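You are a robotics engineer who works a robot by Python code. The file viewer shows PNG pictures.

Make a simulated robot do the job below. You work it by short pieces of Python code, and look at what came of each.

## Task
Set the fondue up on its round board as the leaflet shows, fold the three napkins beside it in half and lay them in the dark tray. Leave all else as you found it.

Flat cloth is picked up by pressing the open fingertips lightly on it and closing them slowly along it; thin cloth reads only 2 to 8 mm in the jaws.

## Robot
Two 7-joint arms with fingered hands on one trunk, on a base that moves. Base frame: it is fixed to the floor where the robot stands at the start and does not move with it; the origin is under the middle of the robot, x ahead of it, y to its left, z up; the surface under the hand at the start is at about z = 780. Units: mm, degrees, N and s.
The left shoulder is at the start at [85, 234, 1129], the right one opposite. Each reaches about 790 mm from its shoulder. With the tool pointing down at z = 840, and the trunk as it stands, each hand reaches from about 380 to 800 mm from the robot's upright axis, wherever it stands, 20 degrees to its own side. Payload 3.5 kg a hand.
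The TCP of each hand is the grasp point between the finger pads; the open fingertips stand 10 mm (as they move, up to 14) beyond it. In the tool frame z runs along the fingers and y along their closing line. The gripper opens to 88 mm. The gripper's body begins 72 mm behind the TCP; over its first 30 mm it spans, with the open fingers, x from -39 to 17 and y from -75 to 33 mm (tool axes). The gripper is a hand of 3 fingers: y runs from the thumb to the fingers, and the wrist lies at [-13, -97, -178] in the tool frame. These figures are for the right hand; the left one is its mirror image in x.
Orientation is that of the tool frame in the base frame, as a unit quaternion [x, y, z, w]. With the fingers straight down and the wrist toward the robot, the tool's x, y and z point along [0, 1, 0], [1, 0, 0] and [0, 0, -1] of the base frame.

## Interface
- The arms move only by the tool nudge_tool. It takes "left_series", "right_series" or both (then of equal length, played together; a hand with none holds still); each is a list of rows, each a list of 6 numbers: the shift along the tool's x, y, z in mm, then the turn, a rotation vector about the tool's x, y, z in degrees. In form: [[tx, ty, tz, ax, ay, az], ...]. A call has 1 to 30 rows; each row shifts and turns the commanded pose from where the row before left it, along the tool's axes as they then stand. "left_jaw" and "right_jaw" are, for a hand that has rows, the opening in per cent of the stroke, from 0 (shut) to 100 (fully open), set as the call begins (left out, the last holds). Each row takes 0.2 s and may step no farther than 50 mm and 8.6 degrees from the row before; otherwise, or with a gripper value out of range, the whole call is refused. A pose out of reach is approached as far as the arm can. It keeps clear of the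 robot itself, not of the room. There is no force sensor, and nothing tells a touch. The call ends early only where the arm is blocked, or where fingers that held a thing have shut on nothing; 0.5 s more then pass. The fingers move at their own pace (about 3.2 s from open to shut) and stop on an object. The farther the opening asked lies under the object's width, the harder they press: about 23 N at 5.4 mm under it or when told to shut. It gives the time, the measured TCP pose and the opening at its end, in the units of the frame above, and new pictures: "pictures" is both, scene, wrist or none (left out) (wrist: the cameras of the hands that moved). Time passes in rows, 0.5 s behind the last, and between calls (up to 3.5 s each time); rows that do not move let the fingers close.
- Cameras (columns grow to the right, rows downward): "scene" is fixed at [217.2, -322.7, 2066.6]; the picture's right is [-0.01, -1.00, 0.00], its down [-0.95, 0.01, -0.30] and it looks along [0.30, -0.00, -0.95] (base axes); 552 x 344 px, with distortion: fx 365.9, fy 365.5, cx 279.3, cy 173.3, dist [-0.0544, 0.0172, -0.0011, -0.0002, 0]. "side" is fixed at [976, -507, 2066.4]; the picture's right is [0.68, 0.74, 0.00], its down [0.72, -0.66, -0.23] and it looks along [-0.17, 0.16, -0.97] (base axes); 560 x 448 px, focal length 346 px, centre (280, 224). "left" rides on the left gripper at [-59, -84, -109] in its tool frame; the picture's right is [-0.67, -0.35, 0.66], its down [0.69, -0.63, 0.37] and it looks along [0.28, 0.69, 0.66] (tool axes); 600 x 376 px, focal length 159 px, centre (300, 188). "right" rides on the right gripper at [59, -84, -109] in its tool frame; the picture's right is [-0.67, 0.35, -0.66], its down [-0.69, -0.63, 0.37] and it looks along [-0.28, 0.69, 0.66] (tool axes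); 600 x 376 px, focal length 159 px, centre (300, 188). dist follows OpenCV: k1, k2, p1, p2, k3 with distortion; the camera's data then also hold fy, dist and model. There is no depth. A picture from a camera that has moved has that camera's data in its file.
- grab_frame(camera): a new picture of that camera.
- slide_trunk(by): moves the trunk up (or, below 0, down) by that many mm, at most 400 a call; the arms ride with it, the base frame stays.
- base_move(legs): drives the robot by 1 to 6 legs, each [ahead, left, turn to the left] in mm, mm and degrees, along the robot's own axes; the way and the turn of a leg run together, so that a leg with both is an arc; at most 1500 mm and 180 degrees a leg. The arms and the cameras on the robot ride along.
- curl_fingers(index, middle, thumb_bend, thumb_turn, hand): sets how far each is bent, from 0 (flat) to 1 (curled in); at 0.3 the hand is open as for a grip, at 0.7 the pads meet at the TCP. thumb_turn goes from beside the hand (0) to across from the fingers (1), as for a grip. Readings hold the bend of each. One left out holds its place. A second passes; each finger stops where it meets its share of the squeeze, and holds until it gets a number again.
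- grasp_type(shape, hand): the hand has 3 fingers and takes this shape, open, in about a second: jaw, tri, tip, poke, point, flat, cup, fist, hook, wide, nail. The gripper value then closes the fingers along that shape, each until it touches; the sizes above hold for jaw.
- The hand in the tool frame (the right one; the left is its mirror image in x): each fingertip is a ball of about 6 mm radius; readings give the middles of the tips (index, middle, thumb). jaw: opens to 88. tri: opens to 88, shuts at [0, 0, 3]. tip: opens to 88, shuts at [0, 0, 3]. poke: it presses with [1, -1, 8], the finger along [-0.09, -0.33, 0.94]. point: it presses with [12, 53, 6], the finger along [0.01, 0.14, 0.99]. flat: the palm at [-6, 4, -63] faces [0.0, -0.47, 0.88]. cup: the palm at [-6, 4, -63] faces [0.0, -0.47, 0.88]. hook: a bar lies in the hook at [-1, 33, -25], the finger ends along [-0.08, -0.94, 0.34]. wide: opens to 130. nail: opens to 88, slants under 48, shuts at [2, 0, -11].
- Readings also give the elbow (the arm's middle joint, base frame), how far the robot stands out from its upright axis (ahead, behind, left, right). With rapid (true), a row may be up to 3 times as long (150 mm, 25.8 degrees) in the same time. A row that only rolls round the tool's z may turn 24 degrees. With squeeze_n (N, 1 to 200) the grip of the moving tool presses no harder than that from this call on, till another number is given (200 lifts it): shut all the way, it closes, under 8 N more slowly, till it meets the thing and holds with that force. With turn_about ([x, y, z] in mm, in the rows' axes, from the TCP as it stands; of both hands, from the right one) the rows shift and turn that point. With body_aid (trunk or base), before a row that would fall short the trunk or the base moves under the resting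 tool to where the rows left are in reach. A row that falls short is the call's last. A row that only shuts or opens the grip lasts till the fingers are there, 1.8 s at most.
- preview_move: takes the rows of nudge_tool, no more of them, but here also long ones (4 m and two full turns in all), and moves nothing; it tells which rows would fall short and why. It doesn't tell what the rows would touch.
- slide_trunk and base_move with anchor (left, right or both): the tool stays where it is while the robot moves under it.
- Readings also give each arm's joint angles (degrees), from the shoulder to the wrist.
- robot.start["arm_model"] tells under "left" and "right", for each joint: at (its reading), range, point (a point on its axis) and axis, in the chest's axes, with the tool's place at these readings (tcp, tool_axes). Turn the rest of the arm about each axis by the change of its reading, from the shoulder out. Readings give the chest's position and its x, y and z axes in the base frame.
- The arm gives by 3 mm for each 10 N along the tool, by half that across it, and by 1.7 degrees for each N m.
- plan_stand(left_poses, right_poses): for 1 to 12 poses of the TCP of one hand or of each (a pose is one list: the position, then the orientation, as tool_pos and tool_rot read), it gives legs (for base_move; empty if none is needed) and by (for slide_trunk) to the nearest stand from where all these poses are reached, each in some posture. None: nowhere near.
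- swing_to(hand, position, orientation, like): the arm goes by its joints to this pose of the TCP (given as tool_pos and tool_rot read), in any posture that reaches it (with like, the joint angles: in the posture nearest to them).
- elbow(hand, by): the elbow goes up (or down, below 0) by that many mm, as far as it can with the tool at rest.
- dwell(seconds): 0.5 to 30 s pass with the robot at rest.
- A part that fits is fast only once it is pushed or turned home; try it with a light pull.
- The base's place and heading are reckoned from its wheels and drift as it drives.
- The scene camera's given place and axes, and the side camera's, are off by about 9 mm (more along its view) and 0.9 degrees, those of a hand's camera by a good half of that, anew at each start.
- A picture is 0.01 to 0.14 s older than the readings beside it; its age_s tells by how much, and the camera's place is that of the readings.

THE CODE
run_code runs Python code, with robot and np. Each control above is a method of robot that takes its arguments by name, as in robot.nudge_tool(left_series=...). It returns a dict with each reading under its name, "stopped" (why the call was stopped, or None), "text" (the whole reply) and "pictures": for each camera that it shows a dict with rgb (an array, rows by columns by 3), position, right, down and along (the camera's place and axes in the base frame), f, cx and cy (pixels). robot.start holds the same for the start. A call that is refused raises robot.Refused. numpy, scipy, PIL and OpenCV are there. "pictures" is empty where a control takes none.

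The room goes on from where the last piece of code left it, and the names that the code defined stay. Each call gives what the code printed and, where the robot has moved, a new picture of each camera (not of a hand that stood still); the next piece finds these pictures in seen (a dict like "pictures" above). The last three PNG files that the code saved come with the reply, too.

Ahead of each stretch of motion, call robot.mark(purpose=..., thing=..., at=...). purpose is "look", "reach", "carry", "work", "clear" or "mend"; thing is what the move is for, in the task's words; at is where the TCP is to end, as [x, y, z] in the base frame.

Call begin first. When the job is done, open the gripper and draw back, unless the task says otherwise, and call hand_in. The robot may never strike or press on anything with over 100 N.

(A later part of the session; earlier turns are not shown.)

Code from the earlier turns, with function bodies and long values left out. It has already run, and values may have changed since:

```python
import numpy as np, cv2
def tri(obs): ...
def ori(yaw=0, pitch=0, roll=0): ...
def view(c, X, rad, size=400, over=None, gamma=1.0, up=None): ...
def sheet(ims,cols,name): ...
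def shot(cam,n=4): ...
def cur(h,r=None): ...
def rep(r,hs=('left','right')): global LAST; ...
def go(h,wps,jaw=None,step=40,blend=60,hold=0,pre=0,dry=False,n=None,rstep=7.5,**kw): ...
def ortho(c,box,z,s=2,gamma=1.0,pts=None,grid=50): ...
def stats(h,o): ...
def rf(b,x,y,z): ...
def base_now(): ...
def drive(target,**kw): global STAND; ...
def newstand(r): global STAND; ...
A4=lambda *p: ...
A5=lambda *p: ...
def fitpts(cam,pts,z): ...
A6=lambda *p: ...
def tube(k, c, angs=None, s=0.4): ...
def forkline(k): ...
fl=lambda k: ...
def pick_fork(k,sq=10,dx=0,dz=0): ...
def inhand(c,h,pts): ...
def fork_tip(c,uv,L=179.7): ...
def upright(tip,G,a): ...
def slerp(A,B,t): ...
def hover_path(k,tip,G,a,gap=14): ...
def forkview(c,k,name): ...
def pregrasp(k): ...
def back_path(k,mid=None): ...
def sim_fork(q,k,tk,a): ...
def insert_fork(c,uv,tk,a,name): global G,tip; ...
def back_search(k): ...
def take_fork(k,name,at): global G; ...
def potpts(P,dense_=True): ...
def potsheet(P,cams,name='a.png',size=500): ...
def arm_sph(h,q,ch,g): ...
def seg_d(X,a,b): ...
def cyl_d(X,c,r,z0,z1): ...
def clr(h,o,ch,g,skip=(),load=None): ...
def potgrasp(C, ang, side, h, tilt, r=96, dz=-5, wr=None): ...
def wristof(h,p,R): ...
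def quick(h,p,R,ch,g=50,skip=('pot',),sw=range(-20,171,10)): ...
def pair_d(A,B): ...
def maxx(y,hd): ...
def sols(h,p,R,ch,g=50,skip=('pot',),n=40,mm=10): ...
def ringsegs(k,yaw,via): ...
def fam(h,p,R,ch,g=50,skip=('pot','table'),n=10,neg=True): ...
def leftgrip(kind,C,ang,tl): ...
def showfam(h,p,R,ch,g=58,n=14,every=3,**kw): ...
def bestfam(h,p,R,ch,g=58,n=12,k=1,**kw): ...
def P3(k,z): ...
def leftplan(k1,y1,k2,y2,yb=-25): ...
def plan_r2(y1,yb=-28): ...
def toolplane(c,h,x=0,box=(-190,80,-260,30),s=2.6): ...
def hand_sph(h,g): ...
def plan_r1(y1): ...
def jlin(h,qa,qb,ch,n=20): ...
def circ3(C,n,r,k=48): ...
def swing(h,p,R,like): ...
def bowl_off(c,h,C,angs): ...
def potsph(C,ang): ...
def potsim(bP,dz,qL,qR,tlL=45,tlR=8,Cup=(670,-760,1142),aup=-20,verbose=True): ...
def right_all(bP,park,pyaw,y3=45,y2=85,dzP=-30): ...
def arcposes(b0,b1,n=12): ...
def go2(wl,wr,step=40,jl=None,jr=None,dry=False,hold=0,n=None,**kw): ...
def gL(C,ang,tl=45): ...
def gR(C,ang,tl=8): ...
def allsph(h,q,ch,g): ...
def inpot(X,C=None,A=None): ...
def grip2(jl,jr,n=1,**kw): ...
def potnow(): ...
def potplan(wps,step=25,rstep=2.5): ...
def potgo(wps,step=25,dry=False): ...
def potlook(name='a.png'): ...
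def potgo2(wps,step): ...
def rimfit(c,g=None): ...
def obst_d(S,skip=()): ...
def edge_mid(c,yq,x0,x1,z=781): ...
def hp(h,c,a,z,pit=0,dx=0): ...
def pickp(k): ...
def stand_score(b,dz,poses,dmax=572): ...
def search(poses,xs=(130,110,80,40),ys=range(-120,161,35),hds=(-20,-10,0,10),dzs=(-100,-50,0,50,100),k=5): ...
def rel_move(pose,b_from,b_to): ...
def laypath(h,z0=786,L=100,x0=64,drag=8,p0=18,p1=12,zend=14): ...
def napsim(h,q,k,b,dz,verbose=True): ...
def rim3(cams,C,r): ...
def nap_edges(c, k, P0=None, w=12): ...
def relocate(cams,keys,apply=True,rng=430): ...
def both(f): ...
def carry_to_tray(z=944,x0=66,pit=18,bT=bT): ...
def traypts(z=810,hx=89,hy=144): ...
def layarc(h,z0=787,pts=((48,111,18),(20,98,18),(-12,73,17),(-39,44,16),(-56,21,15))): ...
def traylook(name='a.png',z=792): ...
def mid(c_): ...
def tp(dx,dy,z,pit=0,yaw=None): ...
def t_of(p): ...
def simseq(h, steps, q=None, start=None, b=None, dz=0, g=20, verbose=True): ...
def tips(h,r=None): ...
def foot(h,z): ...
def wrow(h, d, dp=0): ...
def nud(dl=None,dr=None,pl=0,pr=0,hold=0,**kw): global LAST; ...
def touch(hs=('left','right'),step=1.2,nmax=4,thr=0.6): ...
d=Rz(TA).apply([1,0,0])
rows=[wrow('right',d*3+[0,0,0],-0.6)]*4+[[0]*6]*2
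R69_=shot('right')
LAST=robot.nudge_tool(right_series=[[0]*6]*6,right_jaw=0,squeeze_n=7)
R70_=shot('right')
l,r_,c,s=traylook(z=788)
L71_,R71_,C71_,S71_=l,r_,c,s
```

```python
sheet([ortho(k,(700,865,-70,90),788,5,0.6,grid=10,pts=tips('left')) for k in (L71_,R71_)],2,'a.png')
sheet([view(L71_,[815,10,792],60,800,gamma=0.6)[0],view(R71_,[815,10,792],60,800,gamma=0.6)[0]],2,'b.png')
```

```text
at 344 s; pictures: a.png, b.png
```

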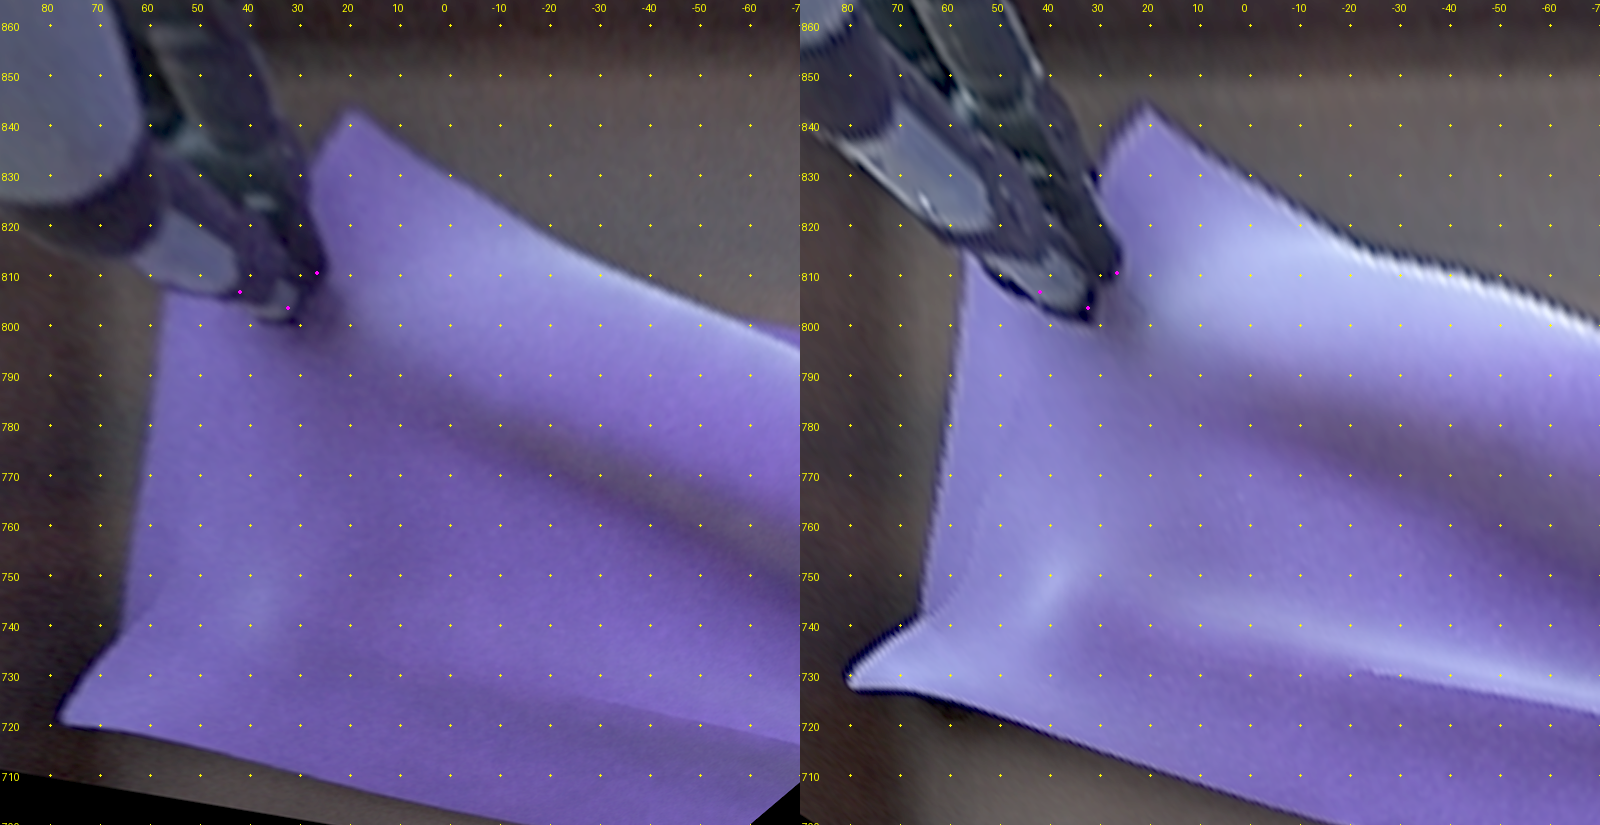

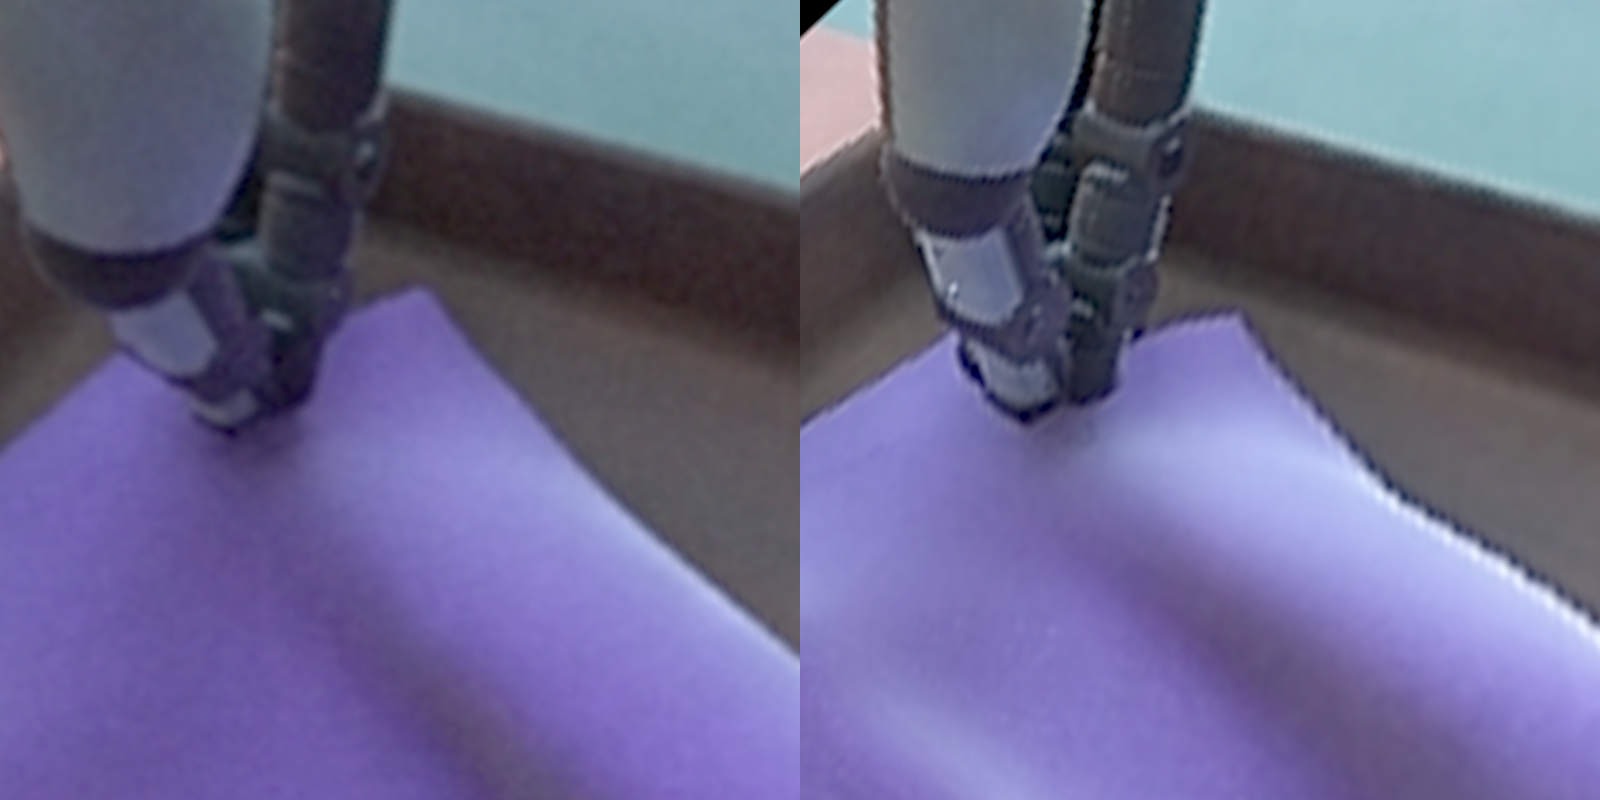

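```python
robot.mark(purpose='mend',thing='purple napkin',at=[815,21,797])
LAST=robot.nudge_tool(left_series=[wrow('left',[0,0,3]),wrow('left',[0,0,5])],right_series=[wrow('right',[1,3,0]),wrow('right',[1,3,0])]); rep(LAST)
r=go('left',[(np.array([814.6,21.2,804.5]),ori(-25,-2))],jaw=27,step=10,hold=1)
L72_=shot('left');R72_=shot('right')
sheet([ortho(k,(740,865,-40,80),788,6,0.6,grid=10,pts=tips('left')) for k in (L72_,R72_)],2,'a.png')
sheet([view(L72_,[815,15,792],50,700,gamma=0.6,over=[foot('left',788)])[0],view(R72_,[815,15,792],50,700,gamma=0.6,over=[foot('left',788)])[0]],2,'b.png'); print(tips('left').round(1))
```

```text
t 345.1 stopped: None
left [808.9  31.4 803.9] ypr [ 3.9 -0.8  0. ] gap 0.0 q [73.9, 13.3, -44.2, 47.7, 45.0, -83.0, 82.5] elbow [528.0, 233.0, 1000.0]
right [ 716.6 -154.   847.5] ypr [ 3.9  2.8 -0.3] gap 0.0 q [49.9, 17.5, -12.4, 86.3, 47.9, -95.4, 41.0] elbow [362.0, -244.1, 909.0]
t 346.8 stopped: None
left [814.5  21.8 805.1] ypr [-25.4  -1.9  -0.2] gap 25.2 q [74.8, 16.9, -44.8, 44.7, 59.2, -66.0, 41.4] elbow [536.0, 248.9, 1010.0]
[[828.5   9.  800.4]
 [835.2  21.6 801.1]
 [795.2  31.6 802.3]]
at 347 s; pictures: scene, right, left, side, a.png, b.png
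```

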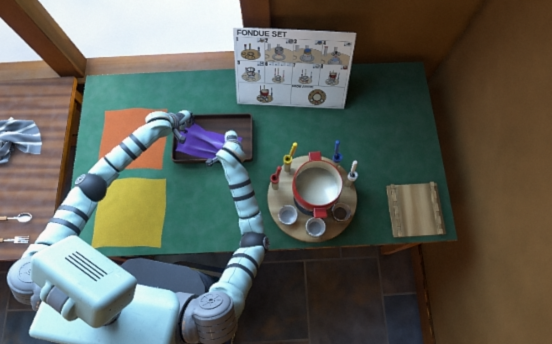

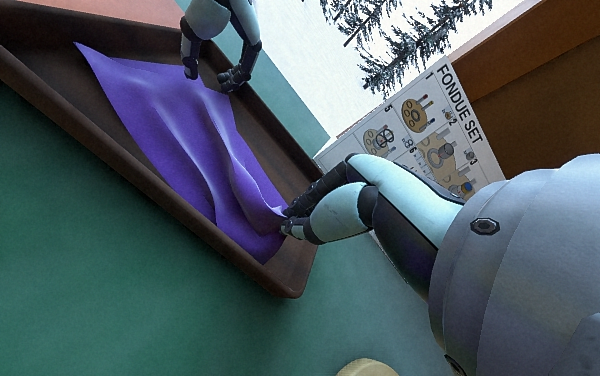

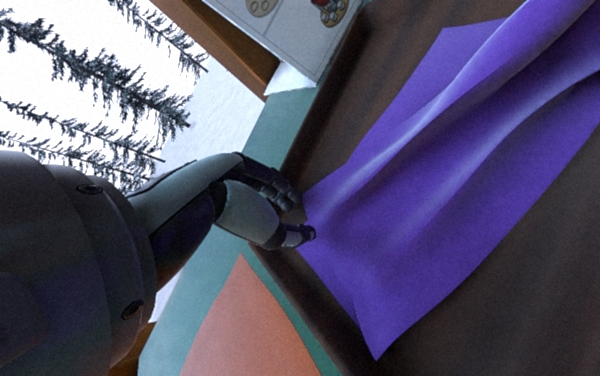

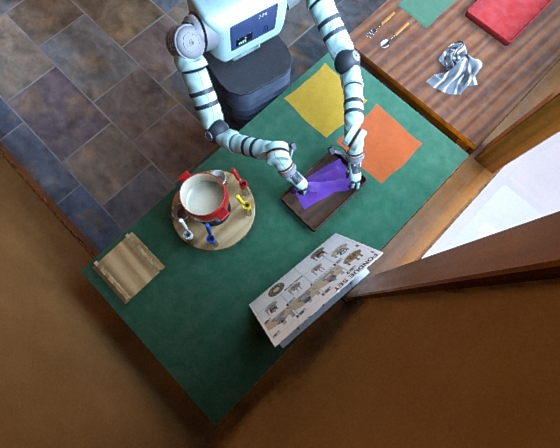

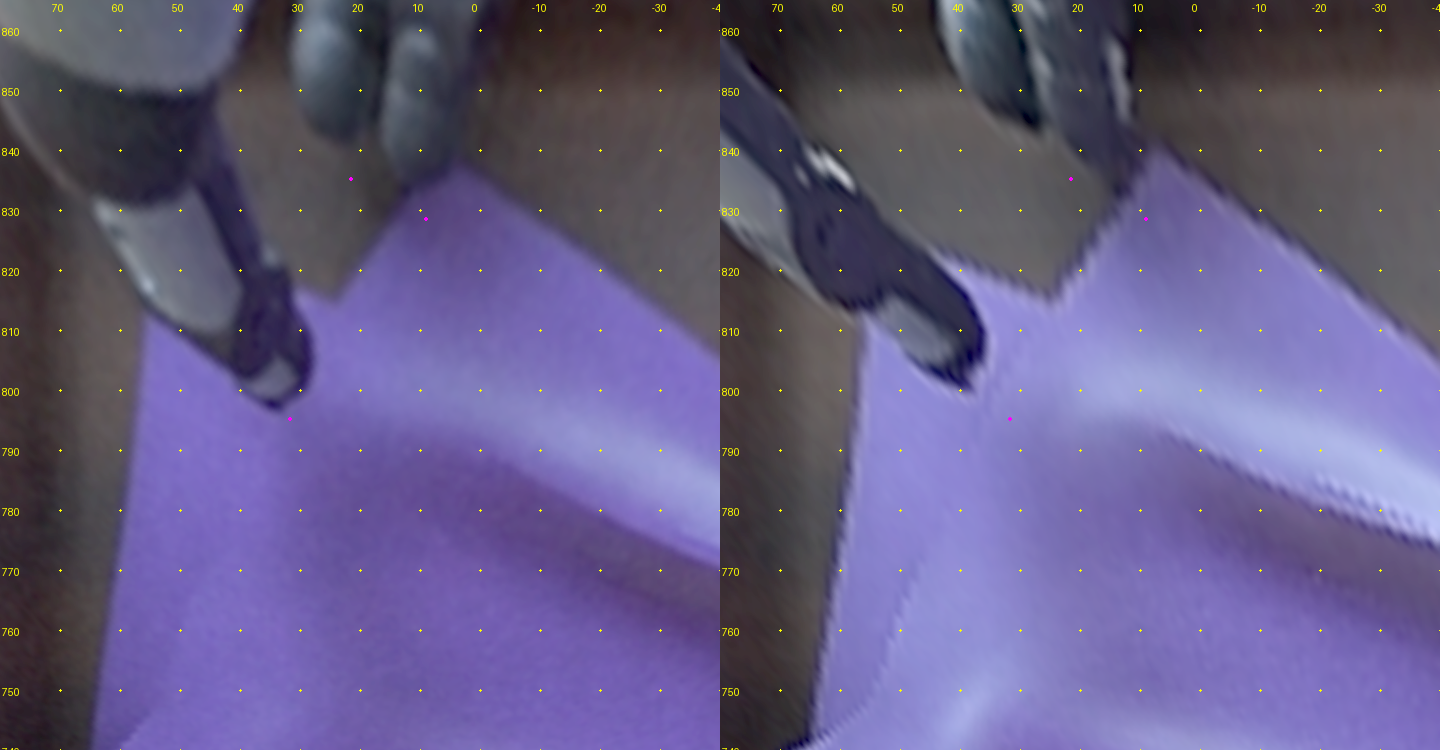

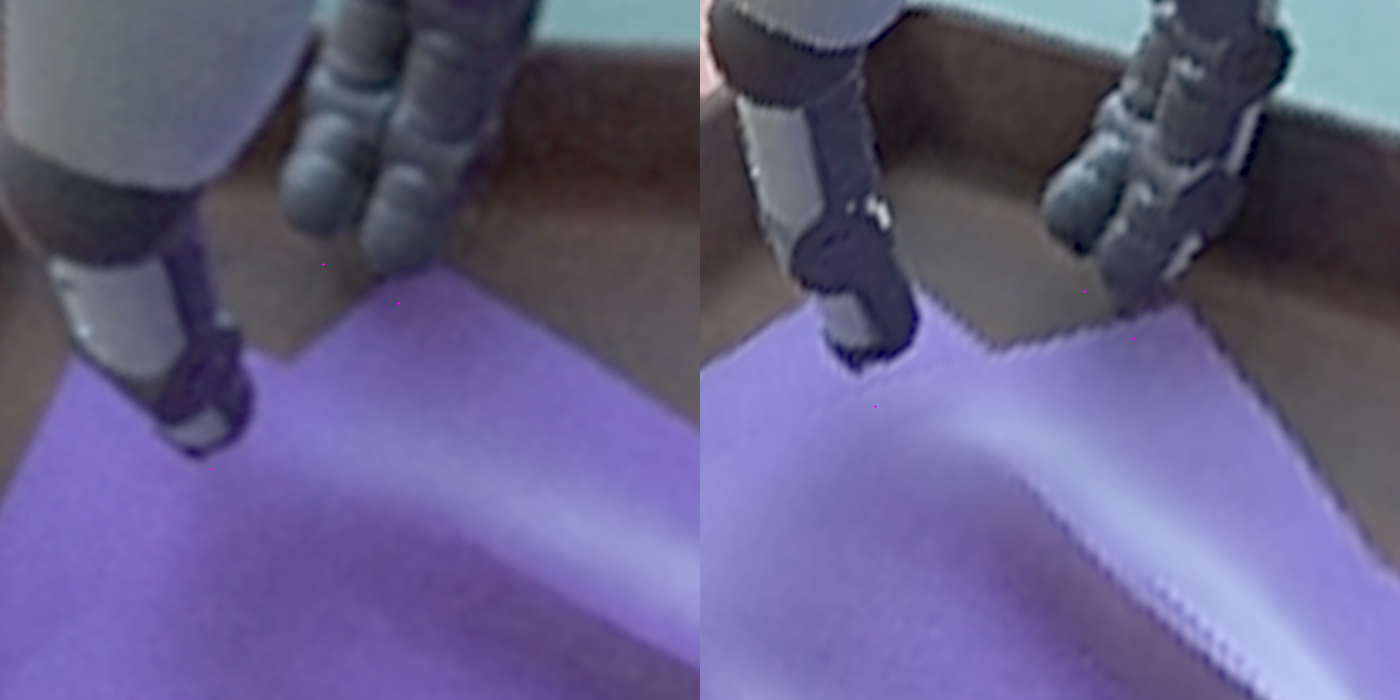

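```python
r=go('left',[(np.array([811.2,5.6,803.5]),ori(-34,-2))],step=10,hold=1)
z=cur('left')[0][2]
LAST=robot.nudge_tool(left_series=[wrow('left',[0,0,-(z-797.5)]),wrow('left',[0,0,-2.8])]); rep(LAST,('left',)); print(tips('left').round(1))
L73_=shot('left')
LAST=robot.nudge_tool(left_series=[[0]*6]*5,left_jaw=0,squeeze_n=7); rep(LAST,('left',)); print(LAST['left_fingertips'])
L74_=shot('left');R74_=shot('right')
sheet([view(L73_,[812,5,792],50,600,gamma=0.6)[0],view(L74_,[812,5,792],50,600,gamma=0.6)[0],view(R74_,[812,5,792],50,600,gamma=0.6)[0]],3,'b.png')
```

```text
t 348.3 stopped: None
left [811.    5.7 804. ] ypr [-33.8  -2.3  -0.1] gap 25.2 q [76.4, 14.5, -43.7, 39.4, 63.9, -62.9, 27.9] elbow [534.0, 234.0, 1015.0]
t 349.1 stopped: None
left [811.3   5.2 797. ] ypr [-33.8  -1.8  -0.1] gap 25.5 q [76.4, 13.6, -43.7, 37.2, 63.6, -60.8, 26.3] elbow [533.0, 230.0, 1014.0]
[[823.9 -10.  793.3]
 [831.8   2.  793. ]
 [793.6  17.8 794.2]]
t 351.9 stopped: None
left [811.3   5.4 797.7] ypr [-33.8  -2.1  -0.1] gap 0.0 q [76.6, 13.6, -43.7, 37.0, 63.7, -61.0, 26.2] elbow [533.0, 229.0, 1015.0]
[[-6.1, 4.2, 3.3], [9.5, 3.5, 4.2], [0.5, -6.6, 3.9]]
at 352 s; pictures: scene, left, side, b.png
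```

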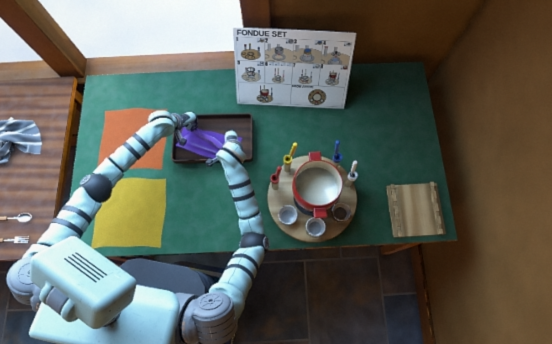

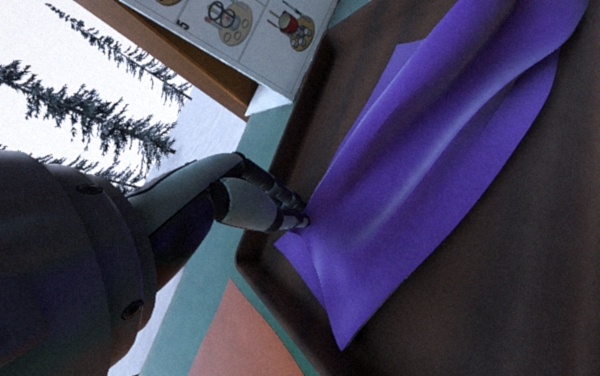

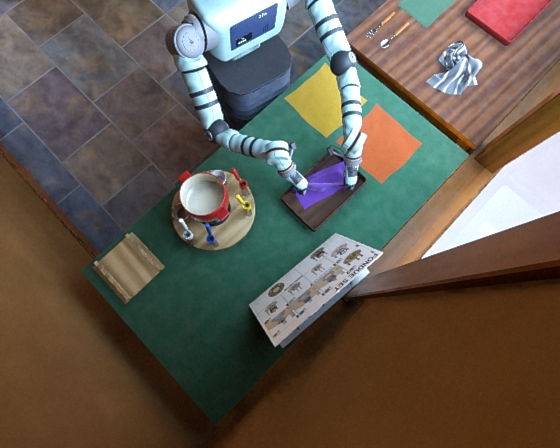

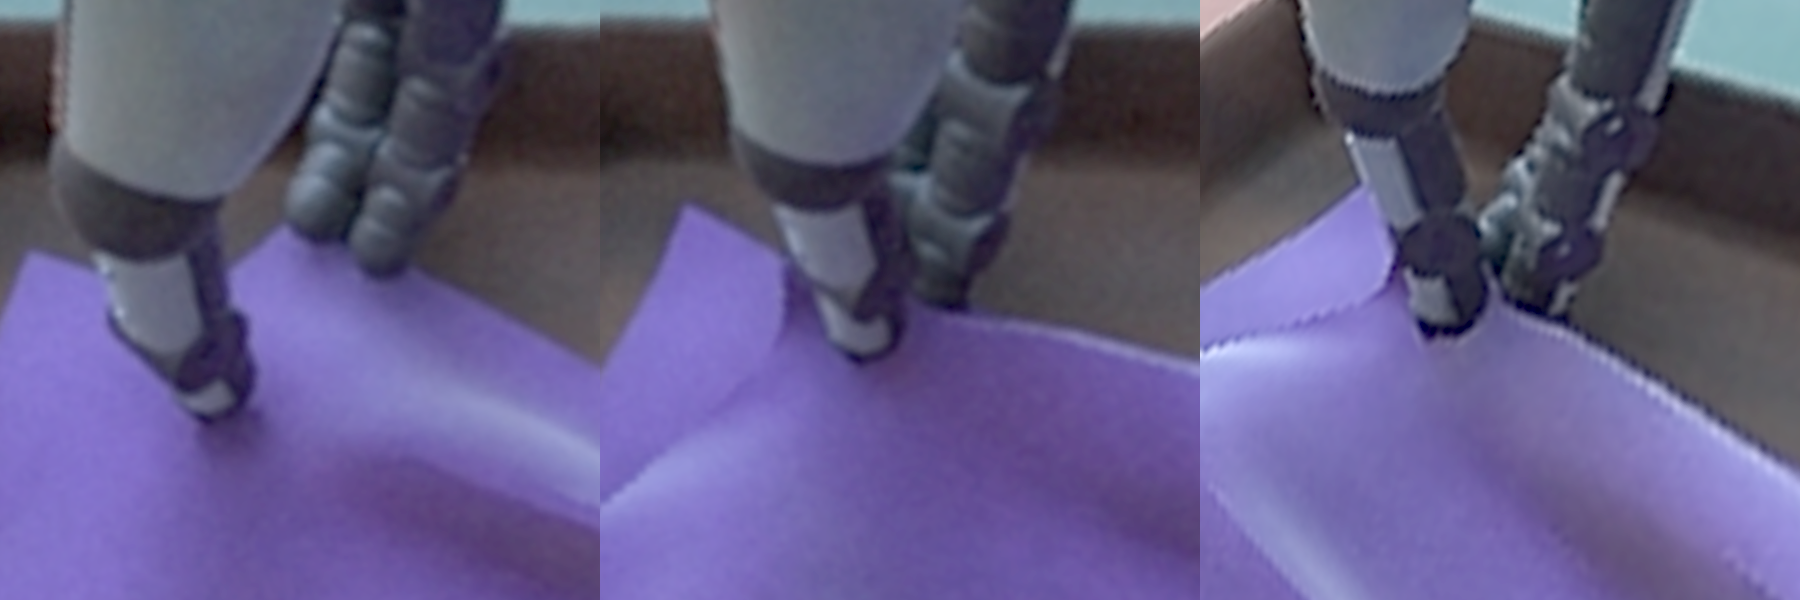

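```python
robot.mark(purpose='mend',thing='purple napkin',at=[775,42,860])
r=go2([(np.array([802,14,825.]),ori(-25,0)),(np.array([775,42,860.]),ori(-8,4))],[(np.array([720,-160,851.]),ori(0,3)),(np.array([727,-171,858.]),ori(-6,4))],step=15,hold=1)
l,r_,c,s=traylook(z=788); L75_,R75_,C75_,S75_=l,r_,c,s
```

```text
t 354.0 stopped: None
left [772.9  40.8 857.4] ypr [-8.   4.2 -0.2] gap 0.0 q [67.4, 24.3, -43.8, 76.6, 50.3, -92.2, 81.7] elbow [531.0, 300.0, 986.0]
right [ 727.7 -170.1  857.8] ypr [-6.3  4.   0. ] gap 0.0 q [51.3, 16.3, -11.3, 84.9, 41.4, -96.9, 49.6] elbow [369.0, -238.0, 914.0]
at 354 s; pictures: scene, right, left, side, a.png, b.png
```

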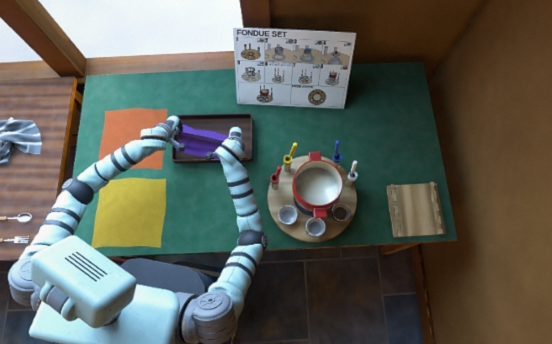

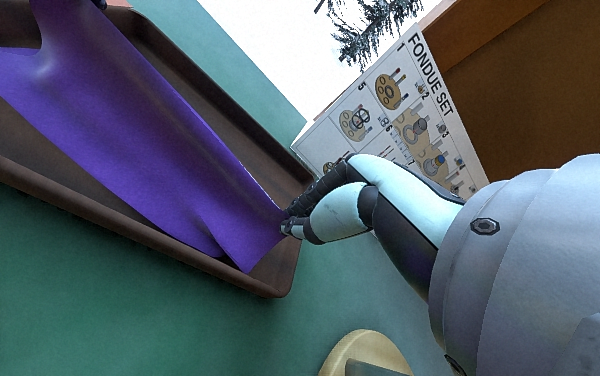

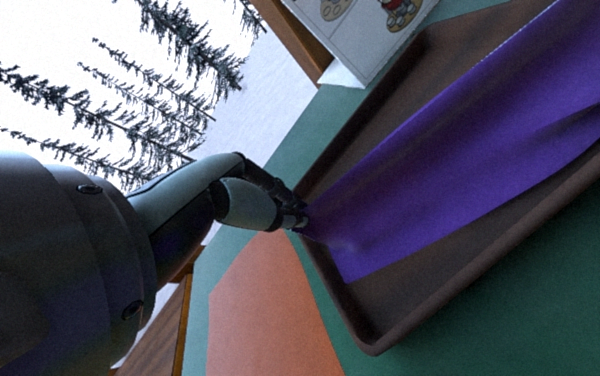

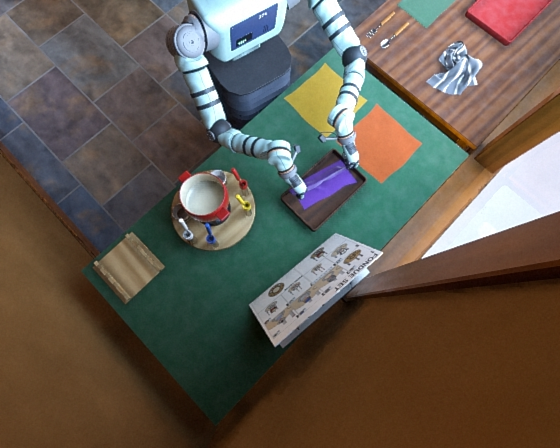

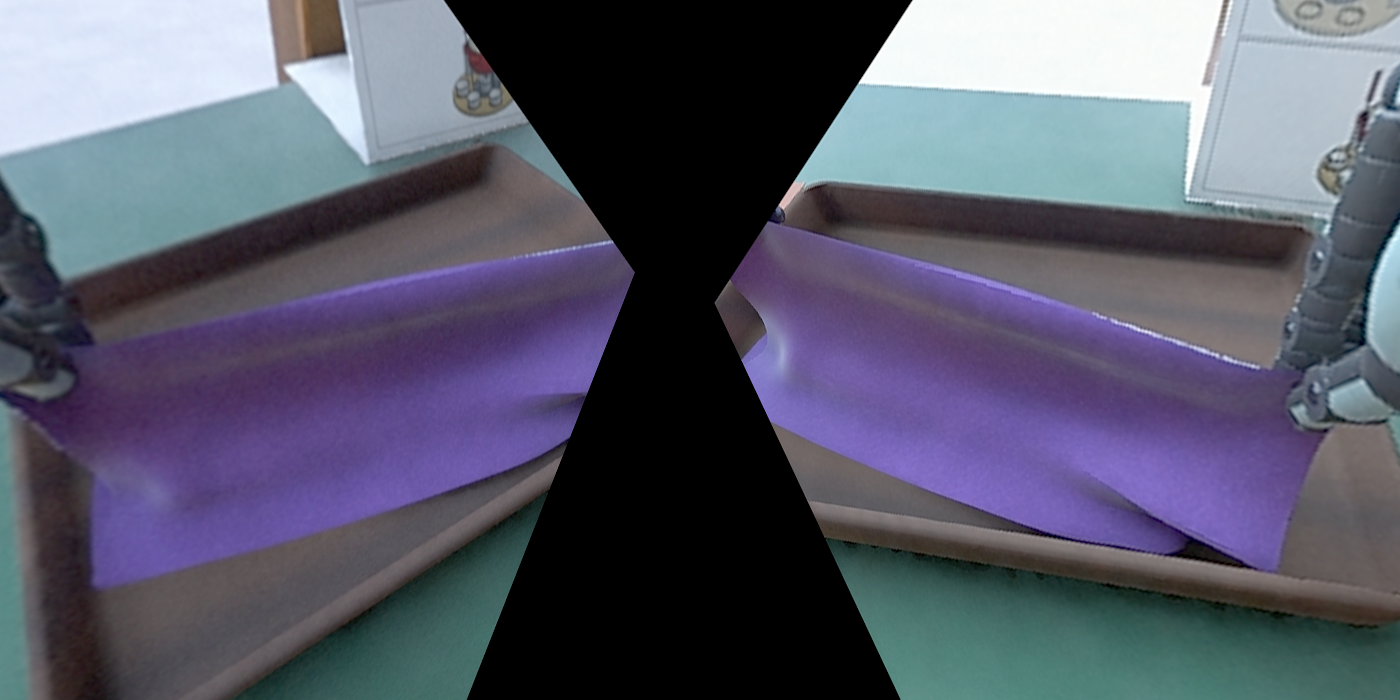

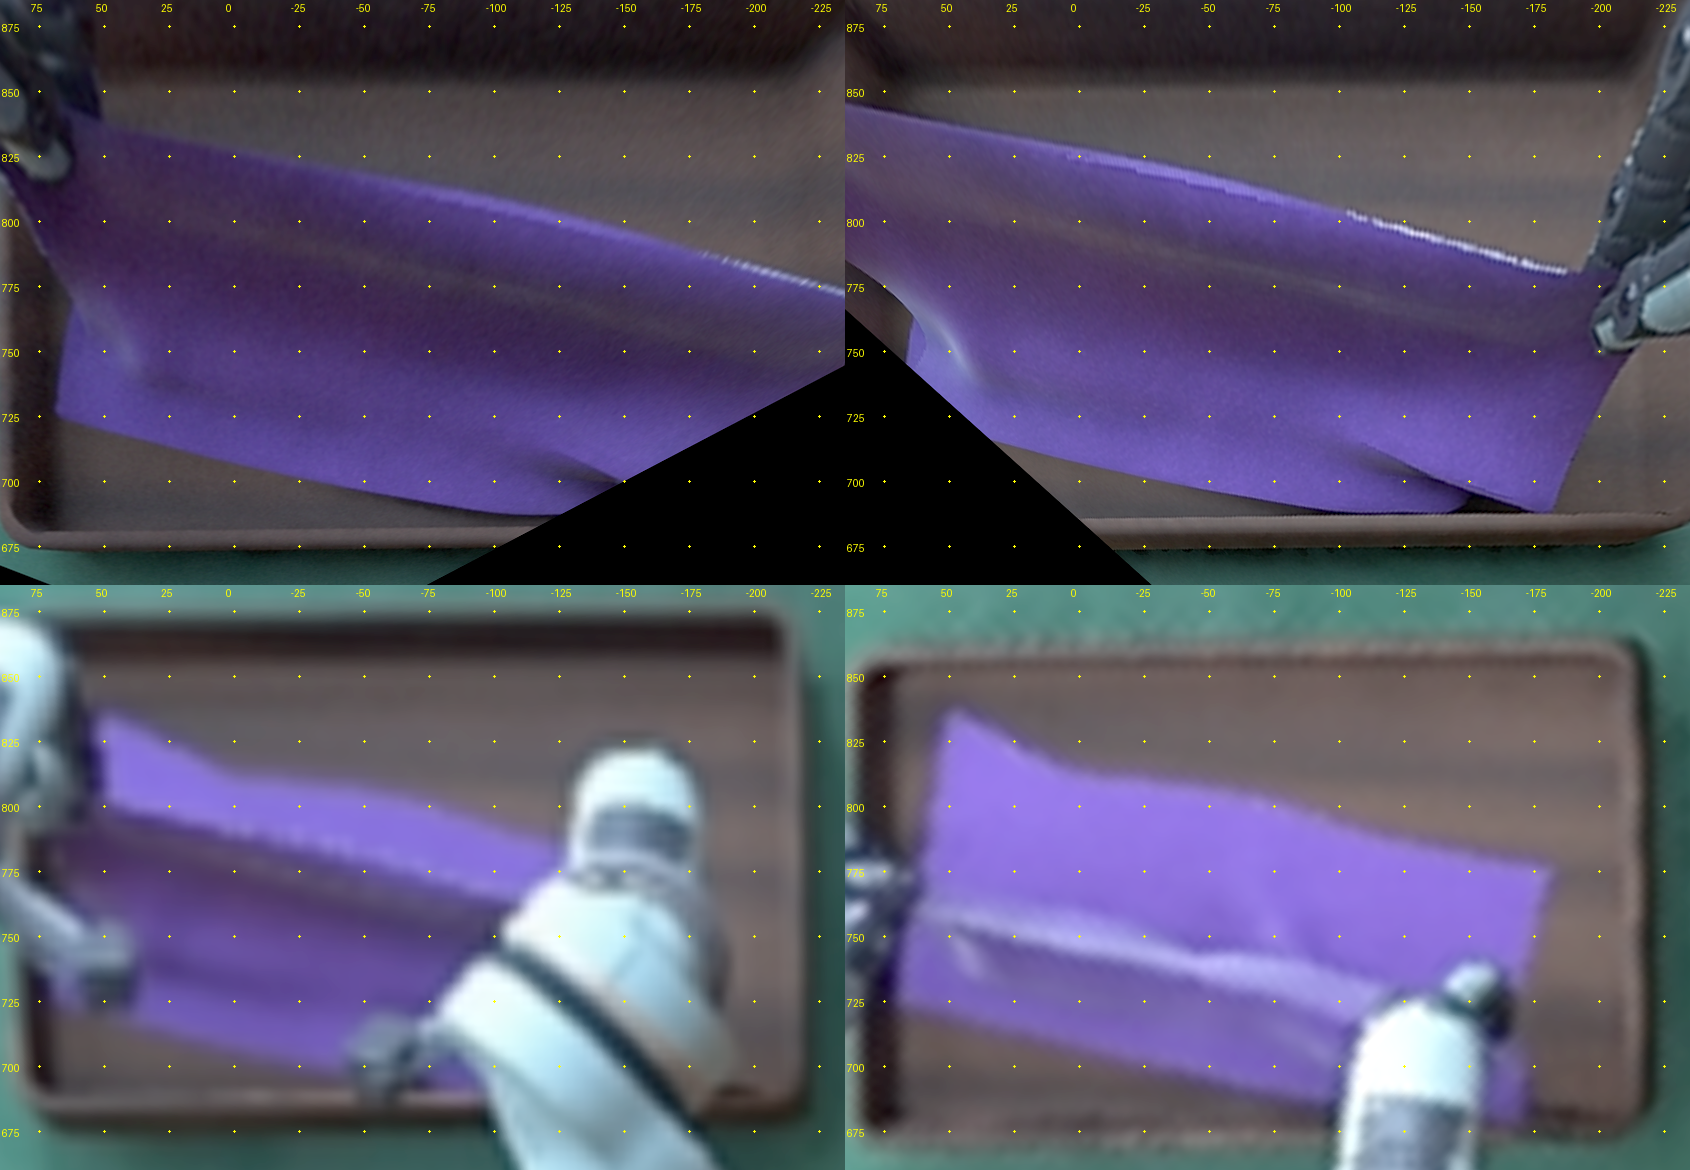

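```python
P=np.vstack(traypts(812))
sheet([ortho(k,(655,885,-240,95),812,2.6,0.6,grid=25,pts=P) for k in (L75_,R75_,C75_,S75_)],2,'b.png')
```

```text
at 354 s; pictures: b.png
```

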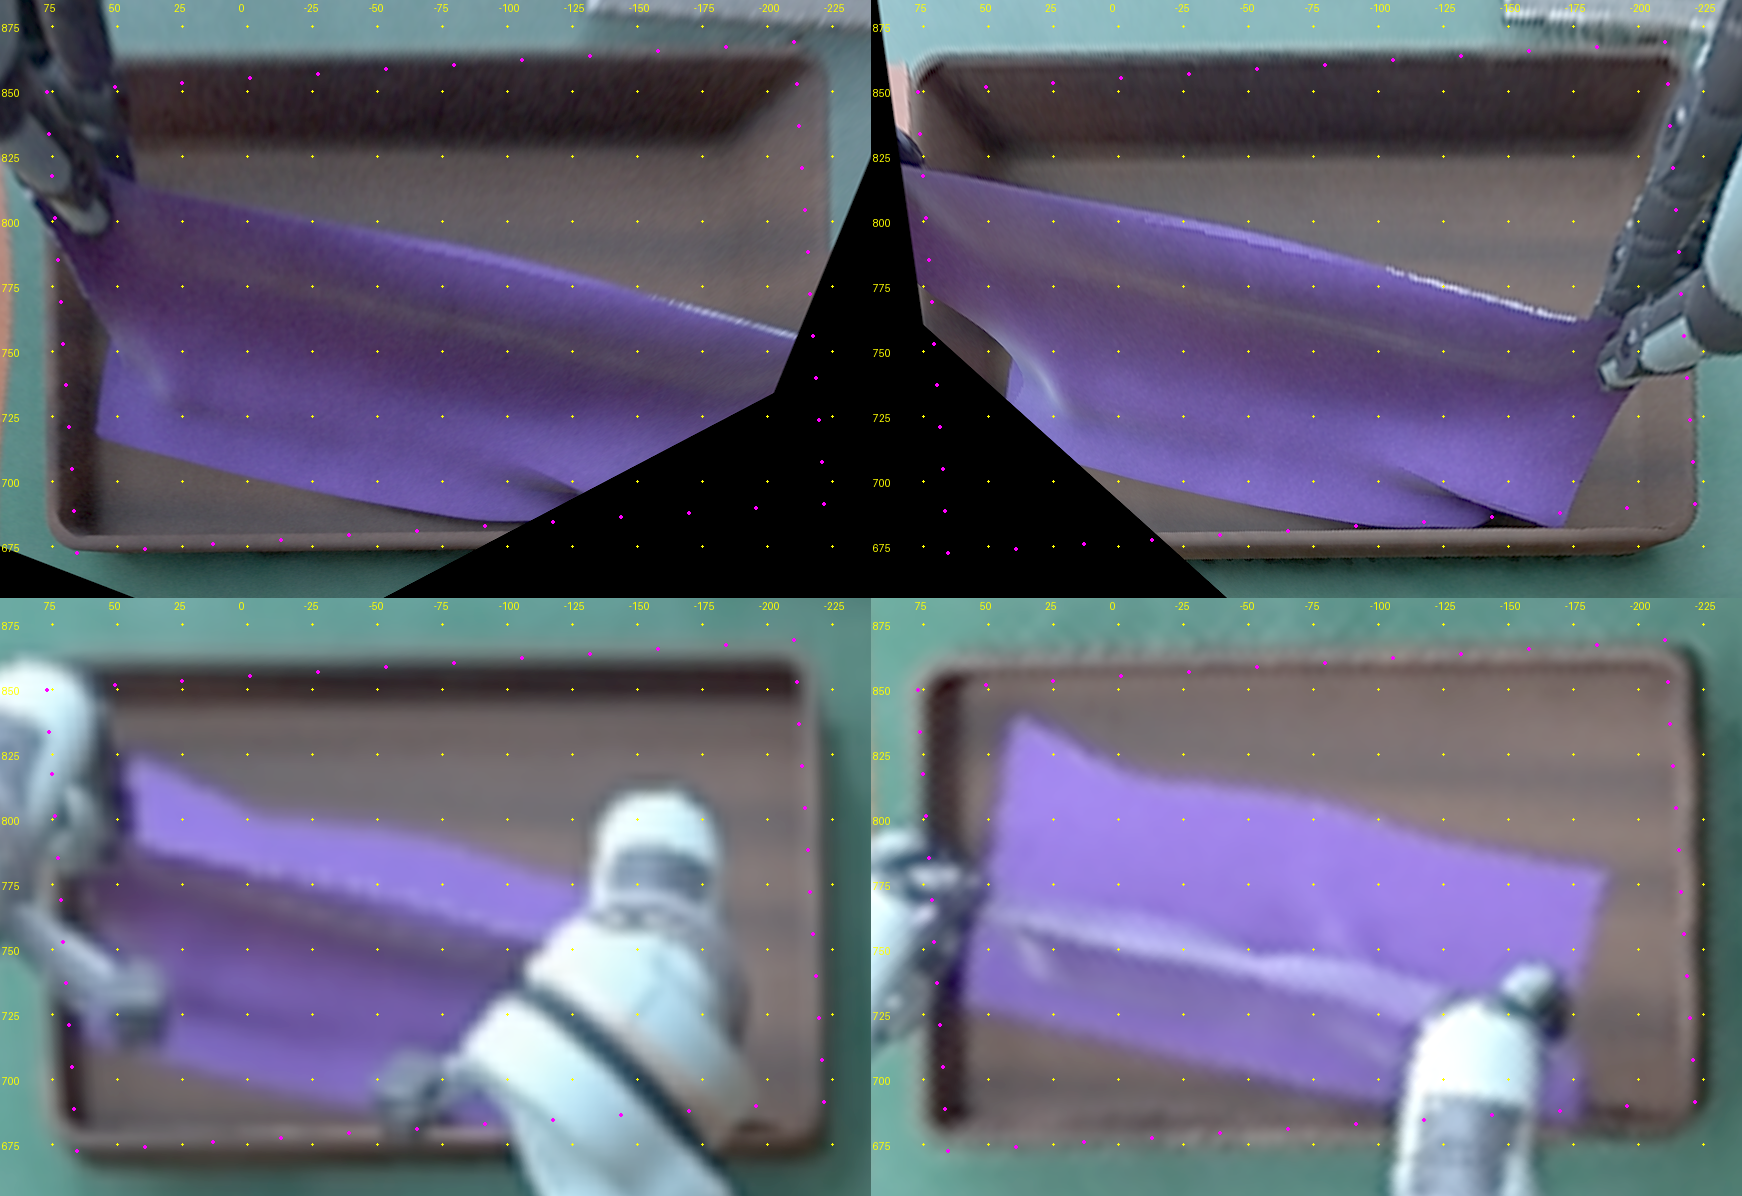

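```python
TC=np.array([771.,-72.]); TA=0.4
robot.mark(purpose='mend',thing='purple napkin',at=[703,37,1012])
wl=[tp(-45,111,925,12,-2),tp(-66,109.5,1012,24)]; wr=[tp(-60,-106,918,12,-2),tp(-63,-109.5,1002,24)]
simseq('left',[('lift',wl)]); simseq('right',[('lift',wr)])
r=go2(wl,wr,step=22,hold=2)
L76_=shot('left');R76_=shot('right');C76_=shot('scene',6);S76_=shot('side',6)
sheet([view(k,[705,-72,890],190,800,gamma=0.6)[0] for k in (L76_,R76_)],2,'a.png')
sheet([view(k,[720,-72,870],210,700,gamma=0.7)[0] for k in (C76_,S76_)],2,'b.png')
```

```text
lift q [69, 21, -37, 106, 49, -133, 108] elb [507, 292, 988] | elb min z 979 y 291..313 | marg [101, 44, 103, 38, 114, 31, 64] | min|j6| 94 d 420..509 {'fred': 237, 'fyel': 287, 'board': 299, 'pot': 328}
   lift q [51, 22, -5, 107, 48, -99, 46] elb [352, -263, 925] | elb min z 912 y -262..-233 | marg [116, 40, 136, 37, 116, 64, 123] | min|j6| 97 d 414..482 {'fred': 47, 'board': 78, 'fyel': 100, 'pot': 106}
t 356.5 stopped: None
left [ 704.7   36.4 1012.2] ypr [ 0.6 23.7 -0.1] gap 0.0 q [68.7, 21.1, -37.6, 105.8, 49.5, -133.4, 108.7] elbow [532.0, 283.0, 988.0]
right [ 708.7 -181.8 1002.2] ypr [ 0.5 24.2  0.4] gap 0.0 q [51.1, 22.9, -5.4, 106.9, 47.8, -97.7, 46.3] elbow [362.0, -273.0, 924.0]
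at 357 s; pictures: scene, right, left, side, a.png, b.png
```

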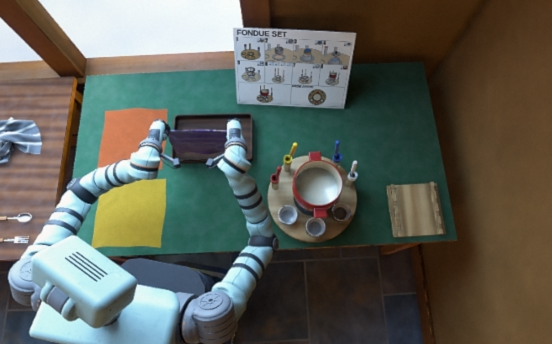

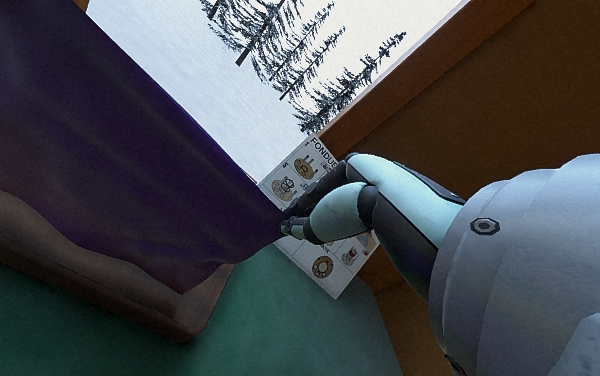

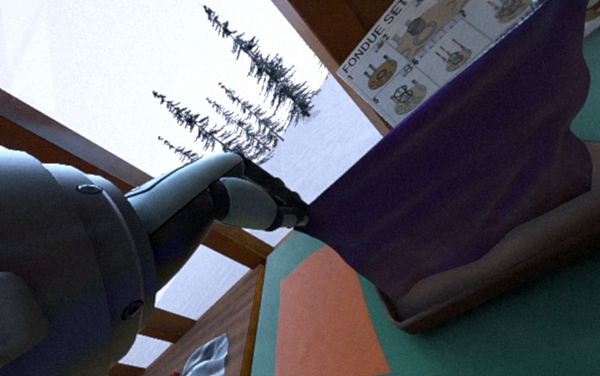

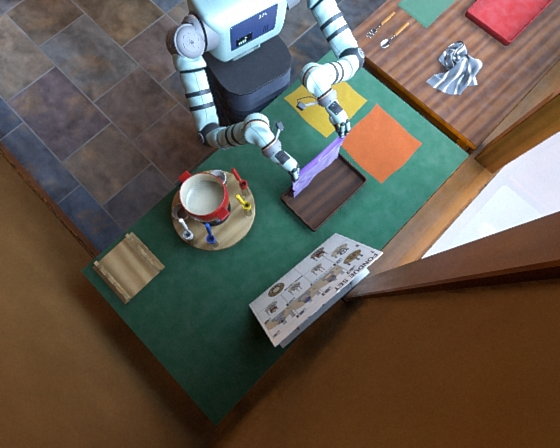

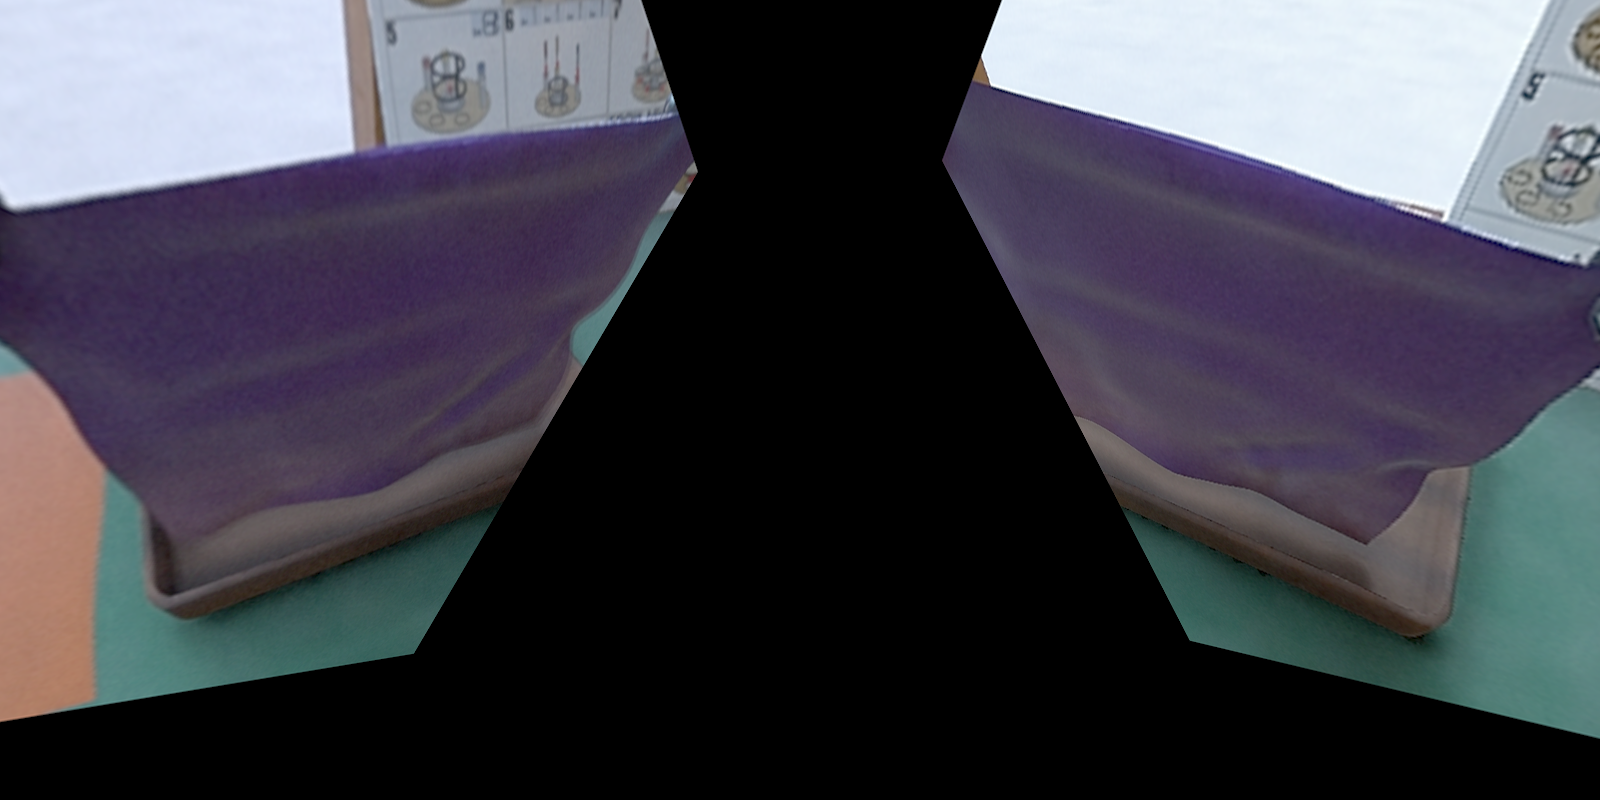

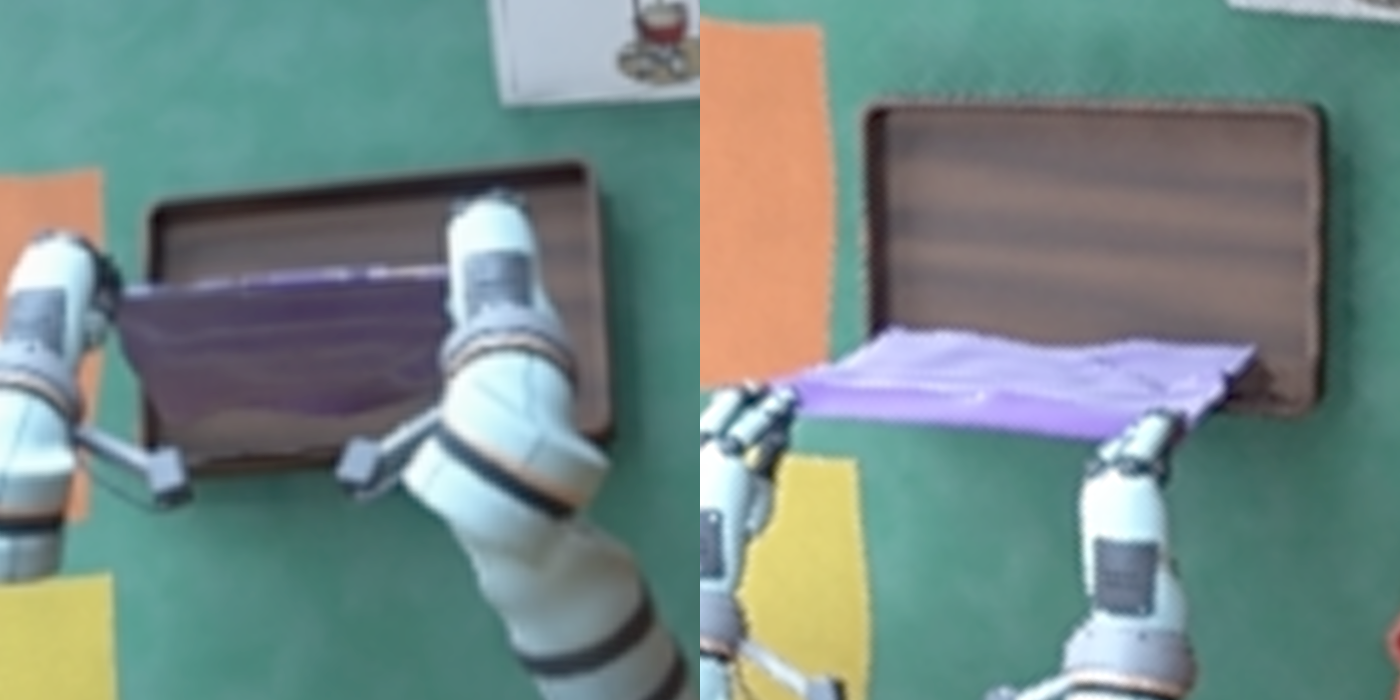

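```python
vl=view(L76_,[705,-72,890],190,800)[1]; vr=view(R76_,[705,-72,890],190,800)[1]; vs=view(S76_,[720,-72,870],210,700)[1]; vc=view(C76_,[720,-72,870],210,700)[1]
print(tri([(vr,np.array([567,544.])),(vs,np.array([555,346.]))]))
print(tri([(vl,np.array([178,547.])),(vs,np.array([190,328.]))]))
sheet([view(L76_,[712,45,800],60,600,gamma=0.5)[0],view(L76_,[712,-190,800],60,600,gamma=0.5)[0],view(R76_,[712,-190,800],60,600,gamma=0.5)[0]],3,'a.png')
```

```text
(array([ 715.11194044, -178.31574859,  792.04002483]), [[-0.1, -0.2], [0.2, 0.1]])
(array([712.16796352,  63.51944513, 800.21280594]), [[-1.6, 0.0], [1.3, 0.2]])
at 357 s; pictures: a.png
```

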